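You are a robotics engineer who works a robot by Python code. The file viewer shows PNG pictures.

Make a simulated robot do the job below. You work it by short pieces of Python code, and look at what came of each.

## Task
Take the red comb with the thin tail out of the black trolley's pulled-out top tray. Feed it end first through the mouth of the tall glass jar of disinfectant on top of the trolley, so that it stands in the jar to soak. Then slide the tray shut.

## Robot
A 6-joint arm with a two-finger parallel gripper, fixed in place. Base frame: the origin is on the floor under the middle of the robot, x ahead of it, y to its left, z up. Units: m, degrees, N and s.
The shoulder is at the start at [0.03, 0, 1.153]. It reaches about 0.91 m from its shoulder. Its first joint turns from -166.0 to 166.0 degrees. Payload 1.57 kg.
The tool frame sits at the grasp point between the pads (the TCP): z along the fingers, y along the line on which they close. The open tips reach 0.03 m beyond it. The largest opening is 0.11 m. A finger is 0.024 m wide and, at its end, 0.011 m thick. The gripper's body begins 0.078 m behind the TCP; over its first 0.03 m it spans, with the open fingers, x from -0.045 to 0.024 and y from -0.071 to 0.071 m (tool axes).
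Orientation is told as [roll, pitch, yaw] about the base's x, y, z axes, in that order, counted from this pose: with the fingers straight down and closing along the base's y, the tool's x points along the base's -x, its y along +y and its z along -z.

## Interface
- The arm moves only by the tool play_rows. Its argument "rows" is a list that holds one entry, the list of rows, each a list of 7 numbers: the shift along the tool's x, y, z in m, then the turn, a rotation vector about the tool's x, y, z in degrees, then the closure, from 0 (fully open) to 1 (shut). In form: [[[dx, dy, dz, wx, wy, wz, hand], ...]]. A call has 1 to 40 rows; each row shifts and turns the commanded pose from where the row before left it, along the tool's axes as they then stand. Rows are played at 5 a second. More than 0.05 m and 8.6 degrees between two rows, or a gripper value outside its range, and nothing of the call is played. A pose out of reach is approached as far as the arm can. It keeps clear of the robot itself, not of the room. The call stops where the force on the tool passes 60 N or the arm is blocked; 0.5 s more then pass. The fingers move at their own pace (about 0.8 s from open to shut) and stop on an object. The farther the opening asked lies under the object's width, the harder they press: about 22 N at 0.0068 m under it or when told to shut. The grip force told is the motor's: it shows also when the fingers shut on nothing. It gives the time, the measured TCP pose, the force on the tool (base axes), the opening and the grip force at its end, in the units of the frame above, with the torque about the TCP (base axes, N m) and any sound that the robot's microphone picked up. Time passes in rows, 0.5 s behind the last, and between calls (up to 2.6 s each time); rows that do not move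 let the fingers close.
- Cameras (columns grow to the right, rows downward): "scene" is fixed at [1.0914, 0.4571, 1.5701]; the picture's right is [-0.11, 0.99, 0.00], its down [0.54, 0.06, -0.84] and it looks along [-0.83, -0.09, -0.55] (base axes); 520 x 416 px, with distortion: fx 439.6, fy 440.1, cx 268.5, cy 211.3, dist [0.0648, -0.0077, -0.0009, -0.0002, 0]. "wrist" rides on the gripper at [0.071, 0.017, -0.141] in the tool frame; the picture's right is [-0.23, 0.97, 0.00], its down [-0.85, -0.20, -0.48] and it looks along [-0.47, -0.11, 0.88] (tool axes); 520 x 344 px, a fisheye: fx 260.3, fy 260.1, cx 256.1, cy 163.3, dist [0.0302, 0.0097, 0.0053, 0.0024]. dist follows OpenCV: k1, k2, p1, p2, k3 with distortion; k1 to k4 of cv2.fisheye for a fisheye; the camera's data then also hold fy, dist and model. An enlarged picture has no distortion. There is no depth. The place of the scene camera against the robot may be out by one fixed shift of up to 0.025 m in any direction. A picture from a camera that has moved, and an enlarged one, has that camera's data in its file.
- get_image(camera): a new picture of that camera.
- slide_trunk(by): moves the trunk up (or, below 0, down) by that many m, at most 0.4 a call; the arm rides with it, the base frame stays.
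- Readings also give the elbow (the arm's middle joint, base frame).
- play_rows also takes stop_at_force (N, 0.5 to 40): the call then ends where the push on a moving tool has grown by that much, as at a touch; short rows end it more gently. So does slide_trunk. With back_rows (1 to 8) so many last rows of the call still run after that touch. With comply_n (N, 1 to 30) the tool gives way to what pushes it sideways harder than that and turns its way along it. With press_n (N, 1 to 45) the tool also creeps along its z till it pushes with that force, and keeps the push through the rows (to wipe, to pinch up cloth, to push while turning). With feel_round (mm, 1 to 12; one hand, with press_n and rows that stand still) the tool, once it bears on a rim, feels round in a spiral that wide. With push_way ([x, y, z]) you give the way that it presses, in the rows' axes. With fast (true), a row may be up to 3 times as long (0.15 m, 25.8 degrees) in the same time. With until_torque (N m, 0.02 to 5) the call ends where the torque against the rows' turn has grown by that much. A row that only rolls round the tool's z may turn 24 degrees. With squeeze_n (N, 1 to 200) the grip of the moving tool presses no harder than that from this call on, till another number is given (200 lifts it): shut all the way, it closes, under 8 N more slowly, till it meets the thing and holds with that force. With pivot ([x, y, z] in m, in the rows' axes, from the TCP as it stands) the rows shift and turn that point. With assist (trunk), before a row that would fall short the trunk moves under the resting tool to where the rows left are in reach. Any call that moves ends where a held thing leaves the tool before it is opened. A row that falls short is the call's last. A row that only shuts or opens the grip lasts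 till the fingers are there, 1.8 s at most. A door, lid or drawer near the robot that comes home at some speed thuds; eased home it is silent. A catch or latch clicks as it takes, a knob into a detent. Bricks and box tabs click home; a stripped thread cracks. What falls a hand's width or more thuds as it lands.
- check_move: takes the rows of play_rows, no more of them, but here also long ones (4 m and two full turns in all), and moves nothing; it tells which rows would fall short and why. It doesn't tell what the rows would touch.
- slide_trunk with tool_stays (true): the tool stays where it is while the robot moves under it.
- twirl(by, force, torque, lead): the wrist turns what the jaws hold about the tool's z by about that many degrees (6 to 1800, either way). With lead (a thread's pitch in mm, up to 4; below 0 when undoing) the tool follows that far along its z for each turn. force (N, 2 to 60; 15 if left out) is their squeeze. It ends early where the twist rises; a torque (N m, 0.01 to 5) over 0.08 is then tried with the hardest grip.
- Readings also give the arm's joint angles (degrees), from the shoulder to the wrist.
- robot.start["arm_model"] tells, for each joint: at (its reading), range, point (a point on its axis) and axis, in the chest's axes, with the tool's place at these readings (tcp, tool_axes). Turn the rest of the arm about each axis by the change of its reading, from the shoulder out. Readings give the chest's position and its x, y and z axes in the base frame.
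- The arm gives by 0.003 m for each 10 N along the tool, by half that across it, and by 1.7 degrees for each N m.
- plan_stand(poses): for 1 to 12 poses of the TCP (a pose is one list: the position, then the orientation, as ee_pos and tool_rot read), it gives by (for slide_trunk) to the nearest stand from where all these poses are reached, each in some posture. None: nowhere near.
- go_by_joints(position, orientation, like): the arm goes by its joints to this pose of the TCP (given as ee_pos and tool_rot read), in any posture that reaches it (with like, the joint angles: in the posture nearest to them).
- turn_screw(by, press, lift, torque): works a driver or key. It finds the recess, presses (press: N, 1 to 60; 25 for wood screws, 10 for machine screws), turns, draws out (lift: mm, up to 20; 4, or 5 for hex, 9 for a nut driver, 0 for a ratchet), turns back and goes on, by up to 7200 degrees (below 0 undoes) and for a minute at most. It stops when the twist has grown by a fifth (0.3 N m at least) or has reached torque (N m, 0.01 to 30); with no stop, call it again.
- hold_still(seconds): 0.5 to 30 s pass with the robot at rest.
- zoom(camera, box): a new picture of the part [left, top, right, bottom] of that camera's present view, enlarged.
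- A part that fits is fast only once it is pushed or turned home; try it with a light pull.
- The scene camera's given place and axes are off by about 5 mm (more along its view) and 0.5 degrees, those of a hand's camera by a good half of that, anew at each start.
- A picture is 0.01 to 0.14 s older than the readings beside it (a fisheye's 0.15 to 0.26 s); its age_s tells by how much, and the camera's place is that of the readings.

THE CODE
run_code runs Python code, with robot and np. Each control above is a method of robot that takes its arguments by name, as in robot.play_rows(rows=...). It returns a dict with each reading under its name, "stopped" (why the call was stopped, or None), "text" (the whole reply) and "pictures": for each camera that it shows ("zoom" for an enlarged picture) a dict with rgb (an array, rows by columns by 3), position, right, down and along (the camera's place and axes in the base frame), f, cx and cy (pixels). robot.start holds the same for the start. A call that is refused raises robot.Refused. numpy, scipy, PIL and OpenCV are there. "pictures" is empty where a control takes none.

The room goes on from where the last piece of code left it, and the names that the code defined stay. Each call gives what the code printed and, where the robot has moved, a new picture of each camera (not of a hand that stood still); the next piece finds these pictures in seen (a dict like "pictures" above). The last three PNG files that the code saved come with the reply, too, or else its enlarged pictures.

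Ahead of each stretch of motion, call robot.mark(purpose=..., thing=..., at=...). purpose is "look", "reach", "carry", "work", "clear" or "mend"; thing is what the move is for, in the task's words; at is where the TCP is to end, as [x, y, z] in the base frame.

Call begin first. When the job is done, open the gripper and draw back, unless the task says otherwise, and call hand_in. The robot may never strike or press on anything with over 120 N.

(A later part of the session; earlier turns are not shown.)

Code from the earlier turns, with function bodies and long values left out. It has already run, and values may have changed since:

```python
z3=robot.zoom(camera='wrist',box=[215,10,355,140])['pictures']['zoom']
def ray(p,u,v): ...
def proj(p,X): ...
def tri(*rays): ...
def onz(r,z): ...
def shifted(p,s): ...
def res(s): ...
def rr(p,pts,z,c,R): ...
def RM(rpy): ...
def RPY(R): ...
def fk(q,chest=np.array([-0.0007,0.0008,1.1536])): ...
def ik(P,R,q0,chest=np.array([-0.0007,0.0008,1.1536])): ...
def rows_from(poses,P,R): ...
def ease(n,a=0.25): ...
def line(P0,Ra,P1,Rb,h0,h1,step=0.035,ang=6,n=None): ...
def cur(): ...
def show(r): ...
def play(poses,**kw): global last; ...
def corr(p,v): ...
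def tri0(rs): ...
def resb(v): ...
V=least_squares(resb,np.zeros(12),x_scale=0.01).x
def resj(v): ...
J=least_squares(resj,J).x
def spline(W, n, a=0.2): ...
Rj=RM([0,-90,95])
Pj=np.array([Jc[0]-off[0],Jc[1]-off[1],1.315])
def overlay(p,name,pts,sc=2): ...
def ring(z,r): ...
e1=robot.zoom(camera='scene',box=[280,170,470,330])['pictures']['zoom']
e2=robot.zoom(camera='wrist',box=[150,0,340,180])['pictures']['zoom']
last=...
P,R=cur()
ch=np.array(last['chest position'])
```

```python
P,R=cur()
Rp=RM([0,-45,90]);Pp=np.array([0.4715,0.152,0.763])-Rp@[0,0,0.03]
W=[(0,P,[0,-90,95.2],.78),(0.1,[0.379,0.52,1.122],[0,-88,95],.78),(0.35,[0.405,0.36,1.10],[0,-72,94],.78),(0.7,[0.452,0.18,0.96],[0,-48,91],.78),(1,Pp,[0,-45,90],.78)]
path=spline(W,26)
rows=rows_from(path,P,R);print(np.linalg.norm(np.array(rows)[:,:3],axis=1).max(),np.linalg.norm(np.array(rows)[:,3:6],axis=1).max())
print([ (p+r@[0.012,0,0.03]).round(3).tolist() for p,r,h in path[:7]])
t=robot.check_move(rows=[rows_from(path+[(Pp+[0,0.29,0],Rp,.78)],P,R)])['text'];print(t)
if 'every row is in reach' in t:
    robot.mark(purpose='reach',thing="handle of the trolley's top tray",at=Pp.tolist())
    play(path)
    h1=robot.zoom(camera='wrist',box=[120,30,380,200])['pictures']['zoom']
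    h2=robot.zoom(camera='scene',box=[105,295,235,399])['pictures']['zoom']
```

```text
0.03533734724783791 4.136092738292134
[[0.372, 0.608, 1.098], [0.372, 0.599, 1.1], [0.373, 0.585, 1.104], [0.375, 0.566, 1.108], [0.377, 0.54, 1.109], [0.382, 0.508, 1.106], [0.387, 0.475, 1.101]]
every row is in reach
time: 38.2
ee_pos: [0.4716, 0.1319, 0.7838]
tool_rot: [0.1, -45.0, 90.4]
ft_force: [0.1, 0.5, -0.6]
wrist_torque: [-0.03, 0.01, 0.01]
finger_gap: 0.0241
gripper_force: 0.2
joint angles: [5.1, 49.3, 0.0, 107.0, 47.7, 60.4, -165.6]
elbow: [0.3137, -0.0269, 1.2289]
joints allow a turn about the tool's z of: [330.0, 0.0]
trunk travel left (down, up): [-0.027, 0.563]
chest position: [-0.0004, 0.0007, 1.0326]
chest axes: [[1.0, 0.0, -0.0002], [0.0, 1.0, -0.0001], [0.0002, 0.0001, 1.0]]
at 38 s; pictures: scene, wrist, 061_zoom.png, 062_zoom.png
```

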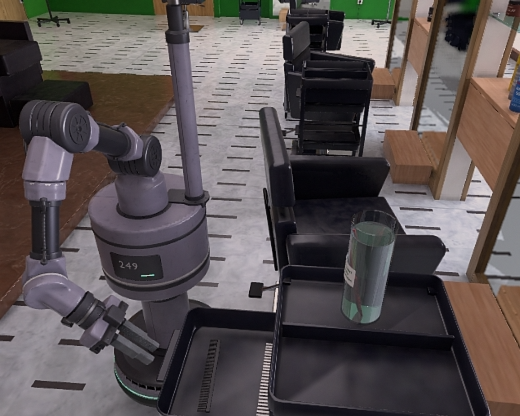

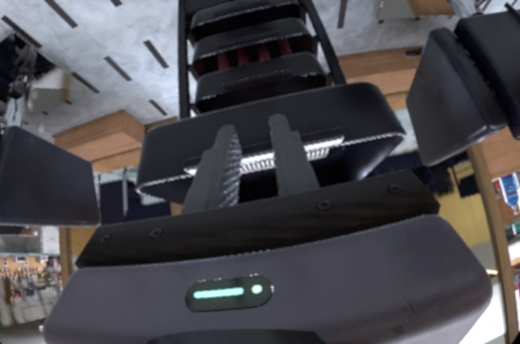

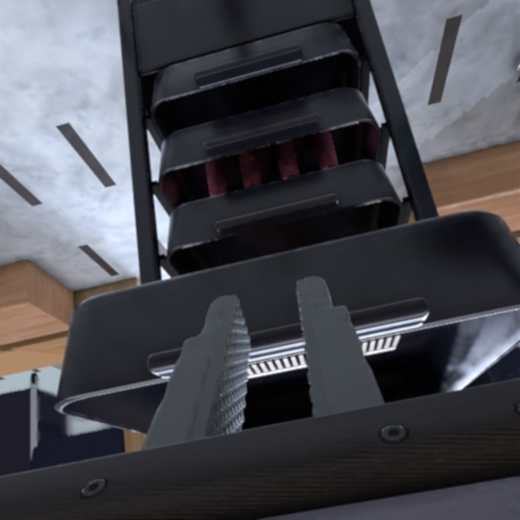

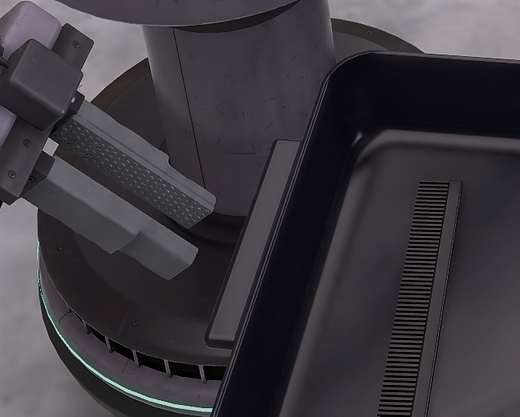

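```python
H=corr(h1,V)
def ony(r,y):
    o,d=r;return (o+d*(y-o[1])/d[1]).round(4)
for q in[(148,367),(149,356),(429,310),(423,298)]: print(q,ony(ray(H,*q),0.182))
print(tri(ray(H,429,310),ray(corr(h2,V),275,140),ray(corr(z3,V),43,246)))
print(tri(ray(H,148,367),ray(corr(h2,V),206,340),ray(corr(z3,V),86,405)))
for y in(0.40,0.42,0.44,0.46):
    print(y,[ (ony(ray(H,*a),y),round(float(np.linalg.norm(ony(ray(H,*a),y)-ony(ray(H,*b),y))),4)) for a,b in(((216,225),(339,197)),((204,147),(318,120)),((195,77),(300,48)))])
```

```text
(148, 367) [0.5414 0.182  0.7643]
(149, 356) [0.5404 0.182  0.7588]
(429, 310) [0.404  0.182  0.7649]
(423, 298) [0.4051 0.182  0.7585]
(array([0.4032, 0.1826, 0.7641]), [0.0008, 0.0008, 0.0012])
(array([0.5409, 0.1827, 0.7641]), [0.0007, 0.0006, 0.0005])
0.4 [(array([0.54  , 0.4   , 0.5408]), 0.138), (array([0.5408, 0.4   , 0.4327]), 0.1364), (array([0.5393, 0.4   , 0.3241]), 0.1343)]
0.42 [(array([0.5439, 0.42  , 0.5268]), 0.1446), (array([0.5447, 0.42  , 0.4135]), 0.1429), (array([0.5432, 0.42  , 0.2996]), 0.1408)]
0.44 [(array([0.5478, 0.44  , 0.5127]), 0.1512), (array([0.5487, 0.44  , 0.3943]), 0.1495), (array([0.5471, 0.44  , 0.2752]), 0.1472)]
0.46 [(array([0.5517, 0.46  , 0.4987]), 0.1578), (array([0.5526, 0.46  , 0.375 ]), 0.156), (array([0.551 , 0.46  , 0.2507]), 0.1537)]
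at 38 s; pictures: none, as the robot has not moved
```

```python
P,R=cur()
robot.mark(purpose='work',thing="trolley's top tray, slide it shut",at=[0.4715,0.38,0.785])
play([(np.array([0.4715,y,0.785]),Rp,.78) for y in np.linspace(P[1],0.18,11)[1:]],stop_at_force=20)
if last['stopped'] is None and abs(last['ft_force'][1])<15:
    P,R=cur()
    play(line(P,R,[0.4715,0.355,0.785],Rp,.78,.78,step=0.015))
i1=robot.zoom(camera='scene',box=[190,270,372,416])['pictures']['zoom']
```

```text
time: 40.6
ee_pos: [0.4737, 0.1797, 0.7857]
tool_rot: [-0.1, -44.8, 89.7]
ft_force: [-1.4, -0.1, 1.1]
wrist_torque: [-0.01, 0.0, -0.01]
finger_gap: 0.0241
gripper_force: 0.0
joint angles: [-1.1, 48.7, 0.0, 107.7, 53.8, 57.3, -163.3]
elbow: [0.3141, 0.007, 1.2319]
joints allow a turn about the tool's z of: [330.0, -10.0]
trunk travel left (down, up): [-0.027, 0.563]
chest position: [-0.0006, 0.0006, 1.0326]
chest axes: [[1.0, 0.0, 0.0001], [0.0, 1.0, 0.0], [-0.0001, 0.0, 1.0]]
time: 44.1
ee_pos: [0.4702, 0.3547, 0.7851]
tool_rot: [-0.1, -45.0, 90.3]
ft_force: [2.1, -1.6, 3.9]
wrist_torque: [0.06, -0.03, -0.04]
finger_gap: 0.0241
gripper_force: 0.1
joint angles: [-22.5, 51.8, 0.0, 99.5, 68.6, 48.3, -150.7]
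elbow: [0.3012, 0.1128, 1.219]
joints allow a turn about the tool's z of: [320.0, -20.0]
trunk travel left (down, up): [-0.027, 0.563]
chest position: [-0.0006, 0.0004, 1.0326]
chest axes: [[1.0, 0.0, 0.0001], [0.0, 1.0, 0.0002], [-0.0001, -0.0002, 1.0]]
at 44 s; pictures: scene, wrist, 066_zoom.png
```

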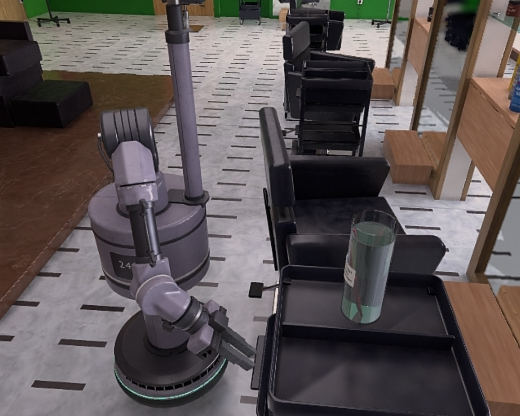

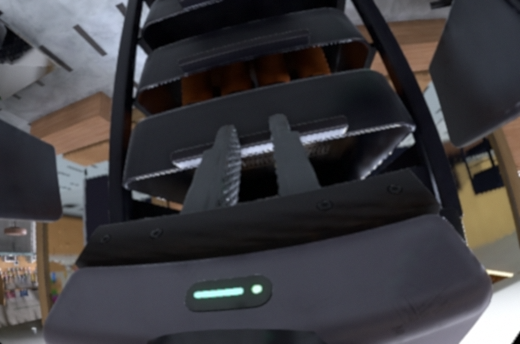

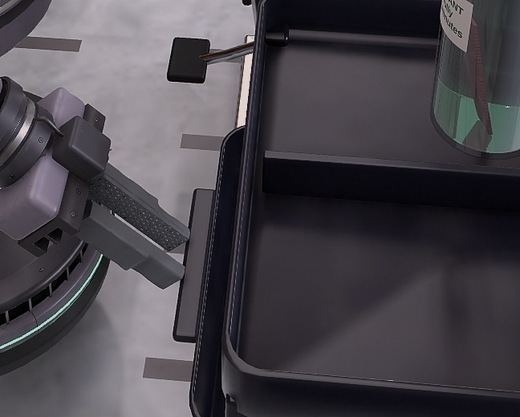

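```python
P,R=cur()
ys=list(np.arange(P[1]+0.004,0.372,0.004));ys+=list(np.arange(ys[-1]+0.002,0.402,0.002))
robot.mark(purpose='work',thing="trolley's top tray, slide it shut",at=[P[0],0.38,P[2]])
play([(np.array([P[0],y,P[2]]),R,.78) for y in ys],stop_at_force=7)
j1=robot.zoom(camera='scene',box=[190,270,372,416])['pictures']['zoom']
j2=robot.zoom(camera='wrist',box=[110,0,430,210])['pictures']['zoom']
```

```text
time: 46.4
ee_pos: [0.4702, 0.3746, 0.7855]
tool_rot: [0.0, -45.1, 90.2]
ft_force: [0.0, -0.3, 2.3]
wrist_torque: [0.05, -0.02, -0.01]
finger_gap: 0.024
gripper_force: 0.0
joint angles: [-24.7, 52.6, 0.0, 97.5, 69.1, 47.4, -148.3]
elbow: [0.2985, 0.1243, 1.2145]
joints allow a turn about the tool's z of: [320.0, -20.0]
trunk travel left (down, up): [-0.027, 0.563]
chest position: [-0.0006, 0.0005, 1.0326]
chest axes: [[1.0, 0.0, 0.0002], [0.0, 1.0, 0.0001], [-0.0002, -0.0001, 1.0]]
stopped in row 9: the force on the tool changed by as much as was asked; the commanded pose now lies on the row's line, as far along as the tool got
at 46 s; pictures: scene, wrist, 069_zoom.png, 070_zoom.png
```

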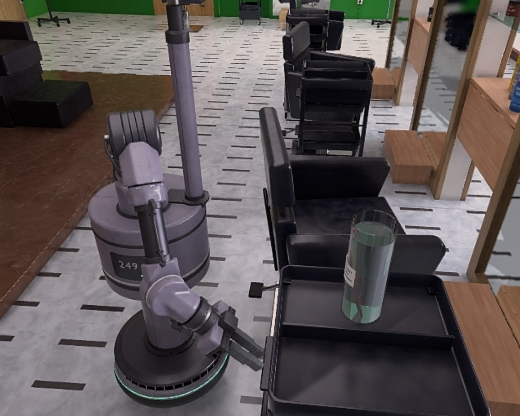

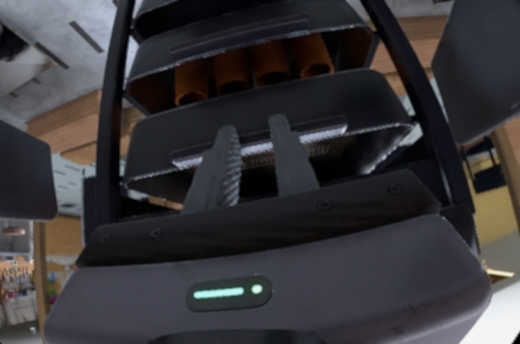

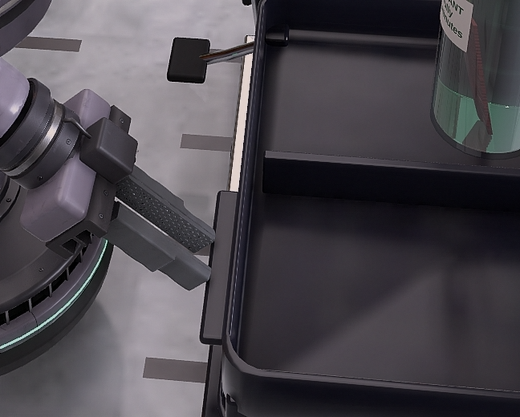

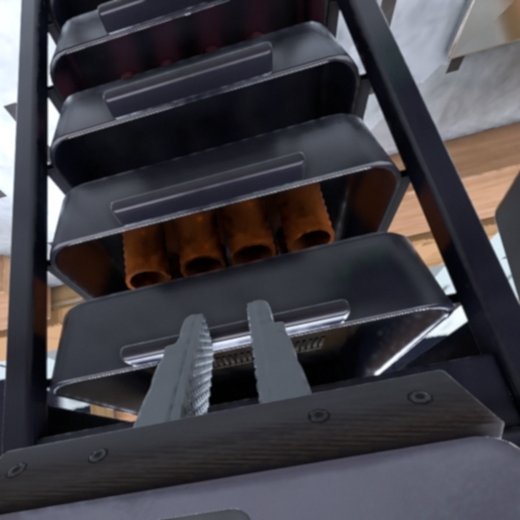

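```python
k1=robot.zoom(camera='wrist',box=[160,0,360,185])['pictures']['zoom']
Jj=corr(j2,V)
def bywidth(c,a,b,w):
    ra,rb=ray(c,*a),ray(c,*b)
    dy=w/abs(ra[1][0]/ra[1][1]-rb[1][0]/rb[1][1]);y=ra[0][1]+dy
    return ony(ra,y),ony(rb,y)
for n,a,b in(('top',(121,356),(350,307)),('2nd',(112,210),(304,160)),('3rd',(103,99),(272,48))): print(n,bywidth(Jj,a,b,0.138))
print('scene', onz(ray(corr(j1,V),218,191),0.764), onz(ray(corr(j1,V),199,341),0.764))
print('scene before', onz(ray(corr(h2,V),275,140),0.764), onz(ray(corr(h2,V),206,340),0.764))
```

```text
top (array([0.5383, 0.4013, 0.7652]), array([0.4003, 0.4013, 0.765 ]))
2nd (array([0.5387, 0.404 , 0.6528]), array([0.4007, 0.404 , 0.653 ]))
3rd (array([0.5385, 0.4016, 0.5445]), array([0.4005, 0.4016, 0.544 ]))
scene [0.4025 0.4021 0.764 ] [0.5418 0.4022 0.764 ]
scene before [0.4041 0.1824 0.764 ] [0.5406 0.1832 0.764 ]
at 46 s; pictures: 072_zoom.png
```

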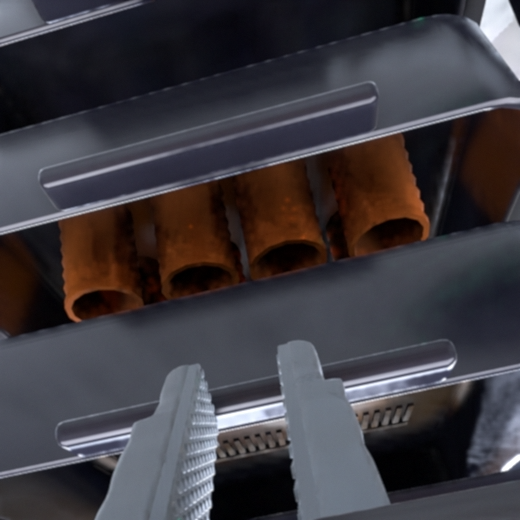

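```python
P,R=cur()
Pe=P+[0,-0.13,0.09]
robot.mark(purpose='clear',thing="trolley's top tray",at=Pe.tolist())
path=line(P,R,Pe,R,.78,.78,n=9)
path=[(p,r,h) for (p,r,_),h in zip(path,[.78,.78,.7,.55,.4,.25,.1,0,0])]
play(path)
m1=robot.zoom(camera='scene',box=[300,195,460,335])['pictures']['zoom']
m2=robot.zoom(camera='scene',box=[190,270,372,416])['pictures']['zoom']
```

```text
time: 48.5
ee_pos: [0.4696, 0.2451, 0.875]
tool_rot: [-0.1, -45.4, 90.4]
ft_force: [-1.1, 0.7, 0.1]
wrist_torque: [0.01, 0.04, -0.02]
finger_gap: 0.11
gripper_force: 0.1
joint angles: [-9.3, 36.9, 0.0, 108.5, 50.8, 58.5, -148.7]
elbow: [0.2636, 0.0387, 1.2894]
joints allow a turn about the tool's z of: [320.0, -20.0]
trunk travel left (down, up): [-0.027, 0.563]
chest position: [-0.0005, 0.0005, 1.0326]
chest axes: [[1.0, 0.0, 0.0], [0.0, 1.0, 0.0001], [0.0, -0.0001, 1.0]]
at 49 s; pictures: scene, wrist, 074_zoom.png, 075_zoom.png
```

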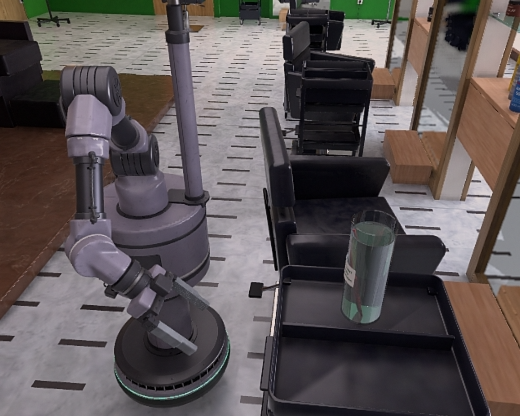

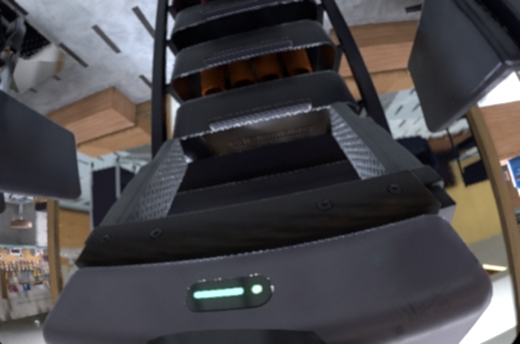

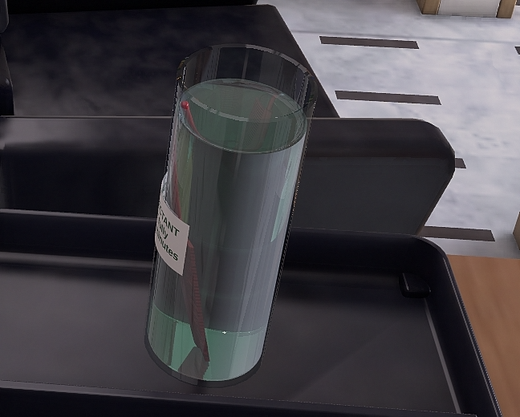

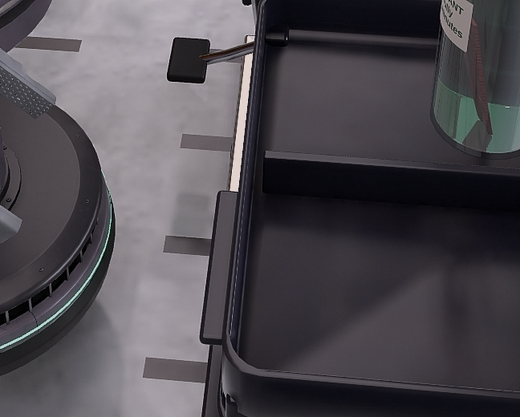

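Request:
hand_in()

```text
Handed in.
```

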